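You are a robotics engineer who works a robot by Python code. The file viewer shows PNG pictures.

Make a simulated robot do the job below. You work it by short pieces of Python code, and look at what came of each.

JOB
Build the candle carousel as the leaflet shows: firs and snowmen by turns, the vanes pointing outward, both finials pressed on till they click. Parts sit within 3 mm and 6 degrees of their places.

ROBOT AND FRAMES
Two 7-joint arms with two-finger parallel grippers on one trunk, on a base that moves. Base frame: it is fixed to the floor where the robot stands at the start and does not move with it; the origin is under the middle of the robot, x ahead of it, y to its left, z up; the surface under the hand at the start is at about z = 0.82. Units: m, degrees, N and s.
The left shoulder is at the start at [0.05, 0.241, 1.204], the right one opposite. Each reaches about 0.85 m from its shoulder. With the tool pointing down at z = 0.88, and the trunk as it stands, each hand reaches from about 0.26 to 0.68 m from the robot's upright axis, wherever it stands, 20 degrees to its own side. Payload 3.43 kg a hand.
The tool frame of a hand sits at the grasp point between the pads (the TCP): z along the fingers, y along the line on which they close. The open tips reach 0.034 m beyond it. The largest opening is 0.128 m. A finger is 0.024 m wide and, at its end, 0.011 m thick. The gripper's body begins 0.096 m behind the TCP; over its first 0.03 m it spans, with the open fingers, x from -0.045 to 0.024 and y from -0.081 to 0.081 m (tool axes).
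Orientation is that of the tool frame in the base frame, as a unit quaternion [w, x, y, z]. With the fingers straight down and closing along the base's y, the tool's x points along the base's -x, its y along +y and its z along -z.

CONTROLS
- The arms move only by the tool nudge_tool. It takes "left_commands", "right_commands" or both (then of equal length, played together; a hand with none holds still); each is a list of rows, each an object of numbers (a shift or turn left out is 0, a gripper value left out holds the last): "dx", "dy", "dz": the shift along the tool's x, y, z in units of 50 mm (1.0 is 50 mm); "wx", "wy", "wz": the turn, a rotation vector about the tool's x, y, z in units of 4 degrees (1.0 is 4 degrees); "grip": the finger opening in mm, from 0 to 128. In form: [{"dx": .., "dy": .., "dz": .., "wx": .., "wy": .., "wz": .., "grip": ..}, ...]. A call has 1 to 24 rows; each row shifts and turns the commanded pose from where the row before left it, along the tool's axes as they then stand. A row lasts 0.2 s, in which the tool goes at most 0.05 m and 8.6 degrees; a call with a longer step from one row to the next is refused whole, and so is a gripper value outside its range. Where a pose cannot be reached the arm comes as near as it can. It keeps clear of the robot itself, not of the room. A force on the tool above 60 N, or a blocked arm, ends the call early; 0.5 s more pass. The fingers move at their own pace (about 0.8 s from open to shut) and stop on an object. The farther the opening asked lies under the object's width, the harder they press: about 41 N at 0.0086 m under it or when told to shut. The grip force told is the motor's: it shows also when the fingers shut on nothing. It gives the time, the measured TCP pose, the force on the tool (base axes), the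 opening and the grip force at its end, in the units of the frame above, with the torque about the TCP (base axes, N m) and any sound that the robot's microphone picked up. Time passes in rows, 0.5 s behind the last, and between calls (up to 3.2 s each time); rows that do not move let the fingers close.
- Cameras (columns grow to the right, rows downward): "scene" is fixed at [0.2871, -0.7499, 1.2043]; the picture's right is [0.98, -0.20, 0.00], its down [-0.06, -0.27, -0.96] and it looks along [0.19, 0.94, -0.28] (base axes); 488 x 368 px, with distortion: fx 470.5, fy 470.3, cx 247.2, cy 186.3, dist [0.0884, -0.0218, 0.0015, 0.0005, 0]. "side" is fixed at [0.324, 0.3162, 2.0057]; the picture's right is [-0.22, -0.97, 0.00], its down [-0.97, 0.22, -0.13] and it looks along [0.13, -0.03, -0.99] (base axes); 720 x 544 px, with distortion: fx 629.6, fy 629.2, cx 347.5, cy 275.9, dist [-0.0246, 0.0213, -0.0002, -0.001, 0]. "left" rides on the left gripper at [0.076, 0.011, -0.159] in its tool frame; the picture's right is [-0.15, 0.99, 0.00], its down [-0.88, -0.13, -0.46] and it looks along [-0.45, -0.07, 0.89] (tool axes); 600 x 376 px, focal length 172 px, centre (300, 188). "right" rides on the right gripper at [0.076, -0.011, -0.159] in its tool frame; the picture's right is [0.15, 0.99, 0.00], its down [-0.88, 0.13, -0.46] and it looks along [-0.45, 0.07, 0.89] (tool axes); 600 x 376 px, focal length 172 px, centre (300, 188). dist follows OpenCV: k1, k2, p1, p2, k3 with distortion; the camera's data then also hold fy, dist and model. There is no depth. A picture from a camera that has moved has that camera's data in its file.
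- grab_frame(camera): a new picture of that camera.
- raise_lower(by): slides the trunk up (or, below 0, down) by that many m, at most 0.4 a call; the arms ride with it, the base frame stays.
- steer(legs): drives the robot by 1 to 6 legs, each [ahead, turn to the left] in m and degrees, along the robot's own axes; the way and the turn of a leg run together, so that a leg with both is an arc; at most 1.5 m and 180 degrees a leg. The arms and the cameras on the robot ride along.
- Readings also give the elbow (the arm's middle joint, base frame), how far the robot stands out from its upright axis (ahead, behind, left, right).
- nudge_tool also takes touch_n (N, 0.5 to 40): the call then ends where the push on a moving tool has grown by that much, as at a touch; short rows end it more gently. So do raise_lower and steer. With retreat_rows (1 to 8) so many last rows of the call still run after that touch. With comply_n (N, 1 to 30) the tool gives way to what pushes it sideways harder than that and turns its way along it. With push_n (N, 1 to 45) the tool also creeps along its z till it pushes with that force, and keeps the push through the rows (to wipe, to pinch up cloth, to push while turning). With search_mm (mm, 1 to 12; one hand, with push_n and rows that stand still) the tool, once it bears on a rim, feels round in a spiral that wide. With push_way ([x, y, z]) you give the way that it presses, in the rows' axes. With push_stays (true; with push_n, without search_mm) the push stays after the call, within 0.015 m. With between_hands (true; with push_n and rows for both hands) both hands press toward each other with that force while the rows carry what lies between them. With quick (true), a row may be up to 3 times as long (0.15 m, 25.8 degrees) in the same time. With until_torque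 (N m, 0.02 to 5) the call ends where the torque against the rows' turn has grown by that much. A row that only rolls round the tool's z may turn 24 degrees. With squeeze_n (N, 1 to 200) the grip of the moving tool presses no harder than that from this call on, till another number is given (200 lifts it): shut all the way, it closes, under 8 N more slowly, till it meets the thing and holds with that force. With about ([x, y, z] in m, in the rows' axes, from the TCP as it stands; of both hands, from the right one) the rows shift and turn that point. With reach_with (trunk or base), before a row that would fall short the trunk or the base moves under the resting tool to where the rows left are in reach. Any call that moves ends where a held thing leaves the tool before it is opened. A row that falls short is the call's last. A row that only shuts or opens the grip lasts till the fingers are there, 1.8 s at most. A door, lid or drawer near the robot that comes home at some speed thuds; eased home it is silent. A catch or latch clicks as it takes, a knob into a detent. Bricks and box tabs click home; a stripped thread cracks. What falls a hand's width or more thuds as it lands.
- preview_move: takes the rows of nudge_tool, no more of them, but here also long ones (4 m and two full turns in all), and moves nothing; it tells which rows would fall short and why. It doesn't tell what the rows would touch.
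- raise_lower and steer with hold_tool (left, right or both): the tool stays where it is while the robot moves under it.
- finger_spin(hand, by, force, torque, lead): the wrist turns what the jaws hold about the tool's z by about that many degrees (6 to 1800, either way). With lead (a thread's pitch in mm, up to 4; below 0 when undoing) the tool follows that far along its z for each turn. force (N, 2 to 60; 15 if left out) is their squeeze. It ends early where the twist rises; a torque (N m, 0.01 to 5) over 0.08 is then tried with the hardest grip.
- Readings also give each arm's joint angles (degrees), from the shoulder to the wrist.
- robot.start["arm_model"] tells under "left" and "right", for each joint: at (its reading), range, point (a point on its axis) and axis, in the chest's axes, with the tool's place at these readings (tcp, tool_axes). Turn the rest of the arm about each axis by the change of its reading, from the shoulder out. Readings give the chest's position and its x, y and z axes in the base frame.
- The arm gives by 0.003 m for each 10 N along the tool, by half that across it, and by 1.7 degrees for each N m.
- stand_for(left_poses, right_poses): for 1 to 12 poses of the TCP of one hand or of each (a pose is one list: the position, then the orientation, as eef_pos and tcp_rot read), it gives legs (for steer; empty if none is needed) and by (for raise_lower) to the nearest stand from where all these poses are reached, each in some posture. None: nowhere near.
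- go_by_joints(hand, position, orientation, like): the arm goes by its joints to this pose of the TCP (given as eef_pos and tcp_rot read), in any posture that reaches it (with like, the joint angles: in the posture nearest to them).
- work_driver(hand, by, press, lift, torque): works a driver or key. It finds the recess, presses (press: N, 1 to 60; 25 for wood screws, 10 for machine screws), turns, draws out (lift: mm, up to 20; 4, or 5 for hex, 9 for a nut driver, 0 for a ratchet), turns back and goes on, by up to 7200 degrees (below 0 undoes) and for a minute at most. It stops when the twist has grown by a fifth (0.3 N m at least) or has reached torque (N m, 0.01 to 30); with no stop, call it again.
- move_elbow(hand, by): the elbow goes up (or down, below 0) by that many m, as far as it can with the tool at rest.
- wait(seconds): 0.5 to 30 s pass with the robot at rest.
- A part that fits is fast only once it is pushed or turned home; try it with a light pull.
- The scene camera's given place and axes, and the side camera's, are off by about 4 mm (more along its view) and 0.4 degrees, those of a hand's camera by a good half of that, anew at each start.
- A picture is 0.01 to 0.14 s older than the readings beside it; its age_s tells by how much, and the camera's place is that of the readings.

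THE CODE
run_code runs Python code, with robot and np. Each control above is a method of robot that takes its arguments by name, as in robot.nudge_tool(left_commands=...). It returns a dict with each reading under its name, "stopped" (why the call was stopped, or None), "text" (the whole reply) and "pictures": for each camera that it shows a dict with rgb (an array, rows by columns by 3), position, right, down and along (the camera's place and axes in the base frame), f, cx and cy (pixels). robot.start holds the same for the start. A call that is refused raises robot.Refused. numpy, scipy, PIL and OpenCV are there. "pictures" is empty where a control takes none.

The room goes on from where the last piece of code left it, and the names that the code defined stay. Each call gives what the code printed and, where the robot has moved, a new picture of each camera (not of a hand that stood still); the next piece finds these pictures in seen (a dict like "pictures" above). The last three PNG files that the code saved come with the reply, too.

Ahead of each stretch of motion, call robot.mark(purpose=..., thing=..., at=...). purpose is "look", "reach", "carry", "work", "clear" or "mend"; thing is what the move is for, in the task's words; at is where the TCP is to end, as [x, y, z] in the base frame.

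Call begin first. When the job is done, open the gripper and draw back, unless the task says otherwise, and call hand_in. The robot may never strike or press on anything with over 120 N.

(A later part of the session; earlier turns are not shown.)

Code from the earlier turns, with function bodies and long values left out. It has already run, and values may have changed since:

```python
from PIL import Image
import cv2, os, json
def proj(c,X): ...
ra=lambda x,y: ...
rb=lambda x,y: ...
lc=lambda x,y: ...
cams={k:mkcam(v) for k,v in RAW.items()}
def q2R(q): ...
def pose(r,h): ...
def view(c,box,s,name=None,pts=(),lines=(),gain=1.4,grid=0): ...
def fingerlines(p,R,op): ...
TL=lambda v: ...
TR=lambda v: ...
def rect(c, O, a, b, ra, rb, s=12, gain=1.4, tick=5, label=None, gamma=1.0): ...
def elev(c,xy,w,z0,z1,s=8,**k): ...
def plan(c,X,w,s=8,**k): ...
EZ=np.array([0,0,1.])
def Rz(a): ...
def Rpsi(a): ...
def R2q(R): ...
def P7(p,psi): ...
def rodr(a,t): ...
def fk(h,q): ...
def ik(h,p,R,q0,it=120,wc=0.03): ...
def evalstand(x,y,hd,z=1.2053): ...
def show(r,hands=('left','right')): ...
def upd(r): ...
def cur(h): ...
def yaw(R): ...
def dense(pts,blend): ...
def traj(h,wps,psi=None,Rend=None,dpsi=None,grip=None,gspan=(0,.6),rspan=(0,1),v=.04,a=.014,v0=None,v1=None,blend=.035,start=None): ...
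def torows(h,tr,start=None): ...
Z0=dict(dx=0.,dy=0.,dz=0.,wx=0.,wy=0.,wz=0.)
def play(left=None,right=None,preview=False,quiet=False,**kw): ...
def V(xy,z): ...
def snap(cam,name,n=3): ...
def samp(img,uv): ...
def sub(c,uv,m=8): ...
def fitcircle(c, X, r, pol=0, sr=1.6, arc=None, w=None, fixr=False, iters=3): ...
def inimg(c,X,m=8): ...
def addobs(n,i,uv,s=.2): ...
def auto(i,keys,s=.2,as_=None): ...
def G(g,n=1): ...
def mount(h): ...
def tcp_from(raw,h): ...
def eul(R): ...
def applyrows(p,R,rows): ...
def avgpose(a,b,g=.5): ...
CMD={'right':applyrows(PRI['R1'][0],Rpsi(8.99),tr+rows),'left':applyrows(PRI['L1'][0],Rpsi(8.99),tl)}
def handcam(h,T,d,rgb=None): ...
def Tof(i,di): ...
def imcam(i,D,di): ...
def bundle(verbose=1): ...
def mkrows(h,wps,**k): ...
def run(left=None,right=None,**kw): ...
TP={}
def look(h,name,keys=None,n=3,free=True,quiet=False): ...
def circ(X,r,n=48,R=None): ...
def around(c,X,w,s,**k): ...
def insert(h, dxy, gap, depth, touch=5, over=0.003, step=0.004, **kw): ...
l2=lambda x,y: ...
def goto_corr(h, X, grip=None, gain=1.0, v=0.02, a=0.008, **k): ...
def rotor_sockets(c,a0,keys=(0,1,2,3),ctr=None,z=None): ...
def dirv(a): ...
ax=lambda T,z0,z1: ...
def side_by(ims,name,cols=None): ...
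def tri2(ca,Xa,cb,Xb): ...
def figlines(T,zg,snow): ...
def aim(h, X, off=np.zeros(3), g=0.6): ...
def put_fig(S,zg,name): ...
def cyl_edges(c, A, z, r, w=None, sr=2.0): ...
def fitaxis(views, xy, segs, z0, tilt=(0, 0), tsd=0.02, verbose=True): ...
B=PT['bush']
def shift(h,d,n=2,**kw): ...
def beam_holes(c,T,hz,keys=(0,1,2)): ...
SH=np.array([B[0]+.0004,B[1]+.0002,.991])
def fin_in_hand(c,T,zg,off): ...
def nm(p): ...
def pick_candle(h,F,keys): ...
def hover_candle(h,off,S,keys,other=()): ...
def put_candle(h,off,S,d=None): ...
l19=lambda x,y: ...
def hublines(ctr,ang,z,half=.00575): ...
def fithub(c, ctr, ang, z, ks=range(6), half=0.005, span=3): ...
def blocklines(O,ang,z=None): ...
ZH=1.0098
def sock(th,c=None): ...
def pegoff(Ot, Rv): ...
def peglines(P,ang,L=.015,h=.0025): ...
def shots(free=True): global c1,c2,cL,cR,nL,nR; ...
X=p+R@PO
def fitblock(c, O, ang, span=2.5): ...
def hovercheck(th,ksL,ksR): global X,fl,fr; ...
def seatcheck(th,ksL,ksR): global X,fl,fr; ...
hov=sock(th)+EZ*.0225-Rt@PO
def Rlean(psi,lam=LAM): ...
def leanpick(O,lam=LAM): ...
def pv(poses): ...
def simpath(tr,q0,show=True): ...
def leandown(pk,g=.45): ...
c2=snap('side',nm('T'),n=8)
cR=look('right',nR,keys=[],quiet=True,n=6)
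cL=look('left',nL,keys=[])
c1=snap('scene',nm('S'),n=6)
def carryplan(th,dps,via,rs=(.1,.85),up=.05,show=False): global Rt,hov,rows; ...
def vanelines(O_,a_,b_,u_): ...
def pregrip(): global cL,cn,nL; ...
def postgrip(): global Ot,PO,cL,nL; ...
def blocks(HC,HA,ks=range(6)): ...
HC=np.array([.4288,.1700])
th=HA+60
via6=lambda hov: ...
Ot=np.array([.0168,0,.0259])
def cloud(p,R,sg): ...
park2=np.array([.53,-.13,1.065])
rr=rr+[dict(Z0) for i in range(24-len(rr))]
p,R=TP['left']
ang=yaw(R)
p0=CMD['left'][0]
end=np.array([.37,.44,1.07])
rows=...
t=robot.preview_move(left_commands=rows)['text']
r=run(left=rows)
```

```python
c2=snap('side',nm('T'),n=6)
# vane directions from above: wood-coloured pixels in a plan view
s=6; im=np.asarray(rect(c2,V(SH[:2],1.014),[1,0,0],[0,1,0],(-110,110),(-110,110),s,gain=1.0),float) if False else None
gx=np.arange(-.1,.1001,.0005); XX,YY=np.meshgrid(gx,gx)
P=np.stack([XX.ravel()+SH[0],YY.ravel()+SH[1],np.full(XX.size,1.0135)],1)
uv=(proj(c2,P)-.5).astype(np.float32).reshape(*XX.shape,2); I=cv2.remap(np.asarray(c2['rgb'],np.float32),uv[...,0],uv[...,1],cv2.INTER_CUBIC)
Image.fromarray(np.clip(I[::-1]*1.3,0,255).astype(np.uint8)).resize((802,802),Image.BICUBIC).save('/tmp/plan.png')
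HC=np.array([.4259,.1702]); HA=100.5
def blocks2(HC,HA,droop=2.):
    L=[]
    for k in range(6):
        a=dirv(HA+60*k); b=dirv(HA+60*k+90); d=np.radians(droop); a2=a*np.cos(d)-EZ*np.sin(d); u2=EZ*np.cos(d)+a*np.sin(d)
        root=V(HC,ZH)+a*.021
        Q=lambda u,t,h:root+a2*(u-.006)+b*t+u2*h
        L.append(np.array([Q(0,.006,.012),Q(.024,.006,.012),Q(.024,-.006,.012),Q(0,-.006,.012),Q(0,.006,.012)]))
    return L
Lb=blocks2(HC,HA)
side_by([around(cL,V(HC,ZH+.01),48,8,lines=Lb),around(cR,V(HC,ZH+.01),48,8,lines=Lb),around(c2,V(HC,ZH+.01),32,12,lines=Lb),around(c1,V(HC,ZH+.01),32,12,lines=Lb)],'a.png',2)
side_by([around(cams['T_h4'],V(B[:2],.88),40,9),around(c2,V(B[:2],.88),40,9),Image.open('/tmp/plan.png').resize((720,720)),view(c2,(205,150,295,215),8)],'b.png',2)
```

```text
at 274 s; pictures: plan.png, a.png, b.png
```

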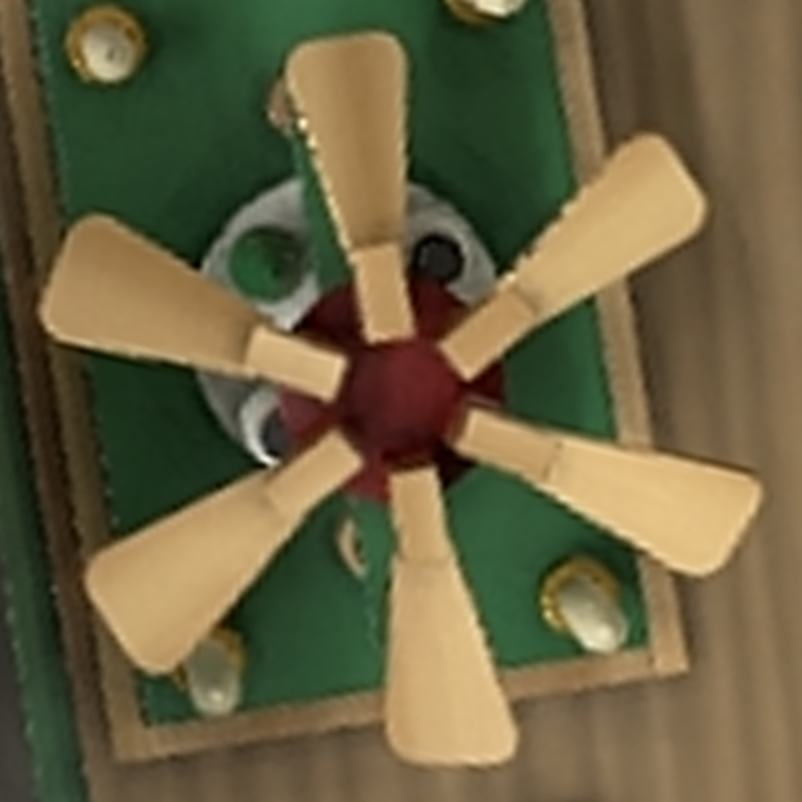

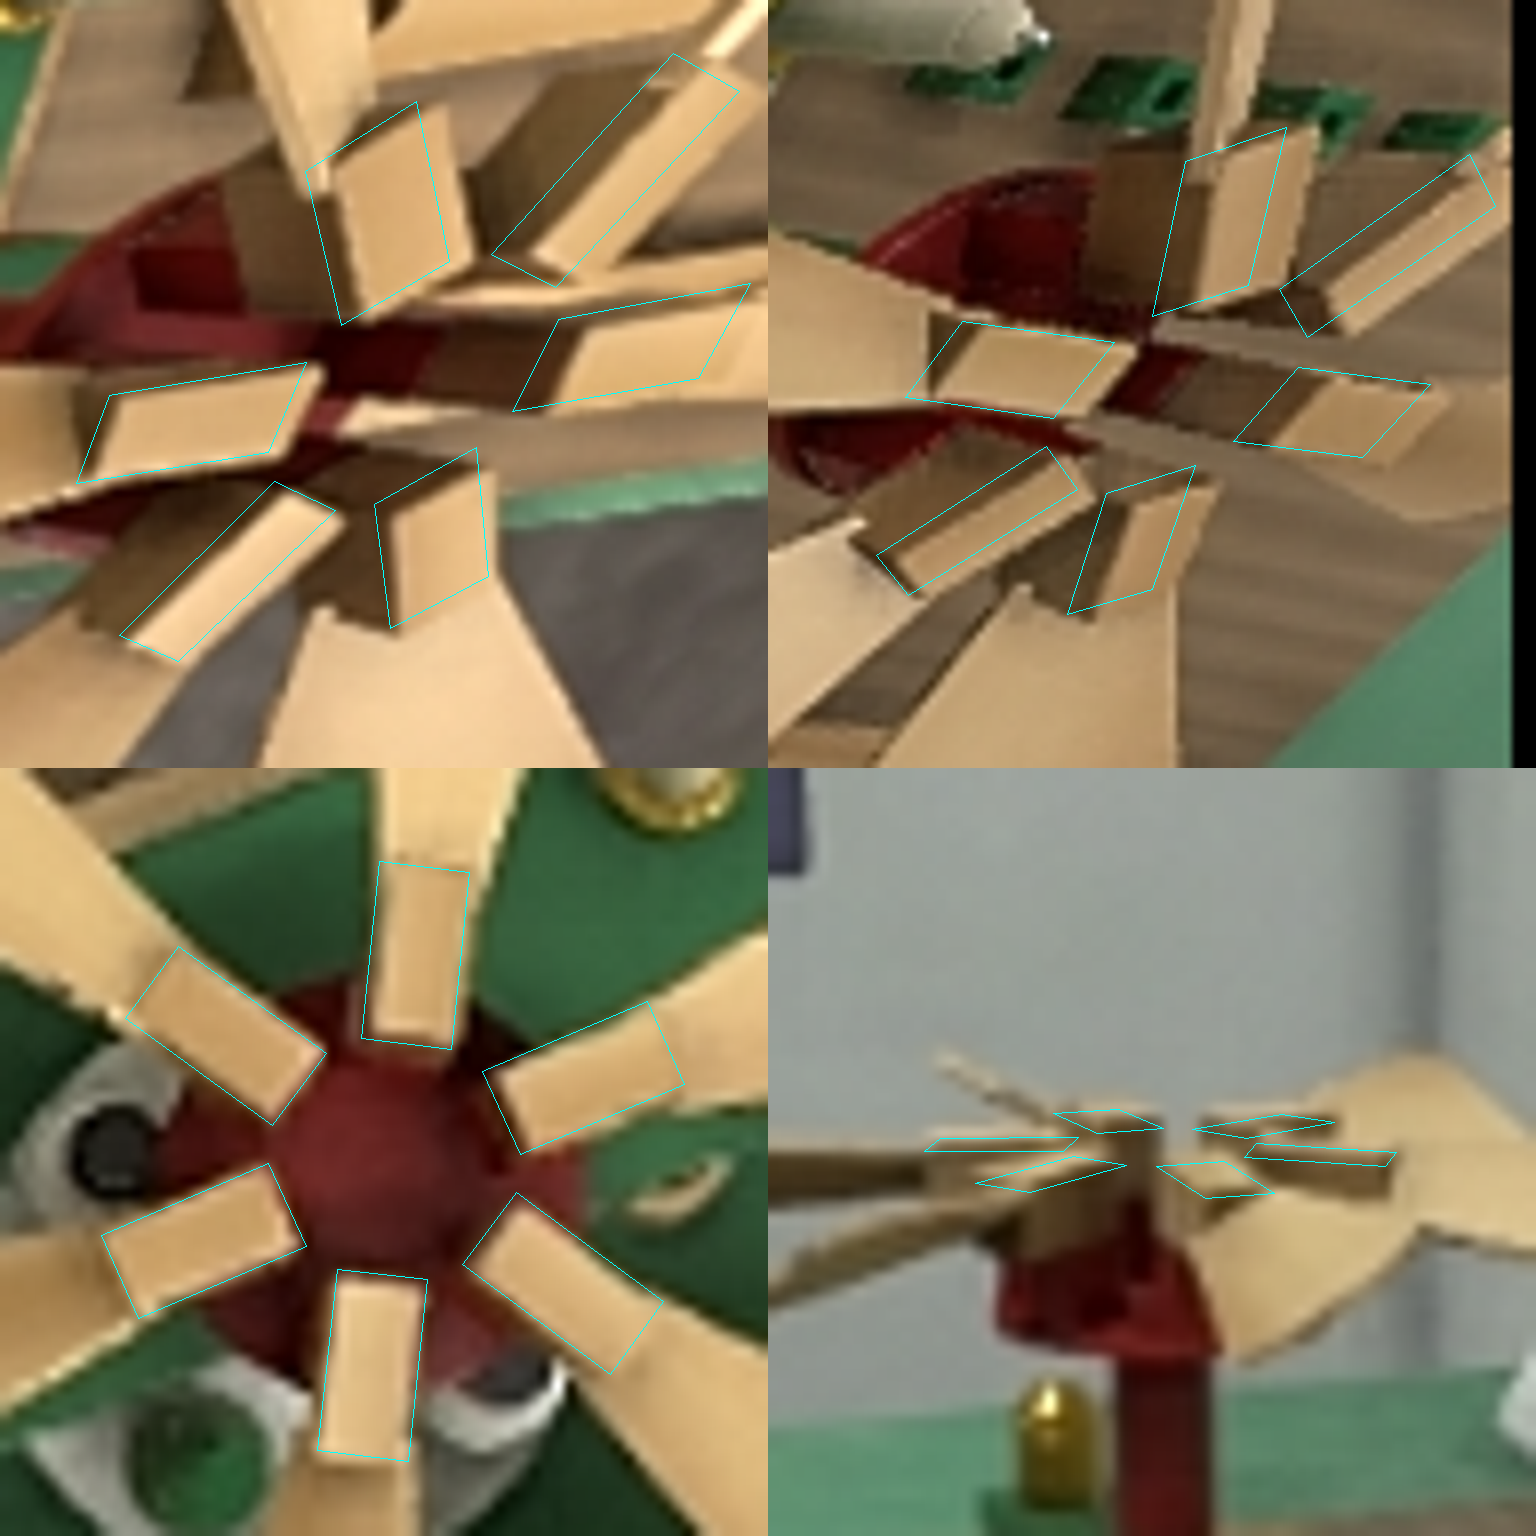

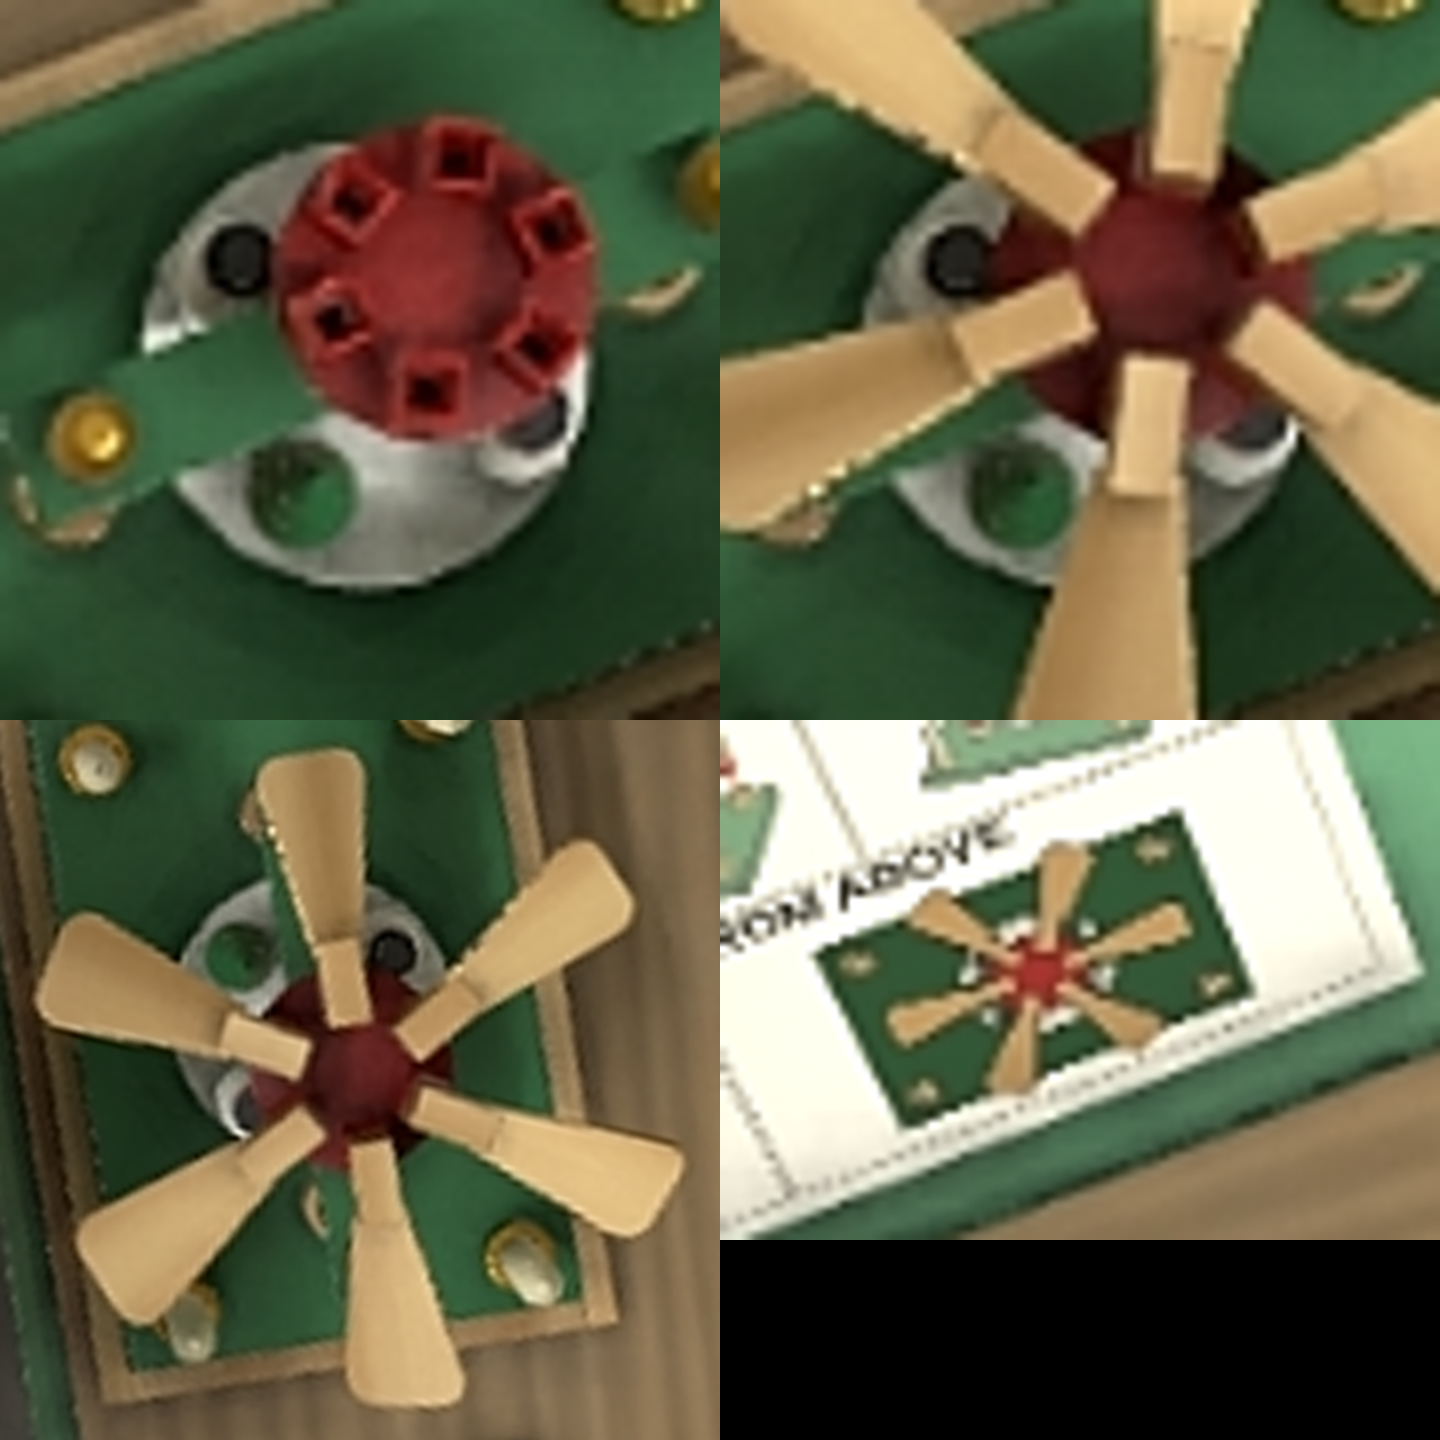

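Request:
hand_in()

```text
Handed in.
```

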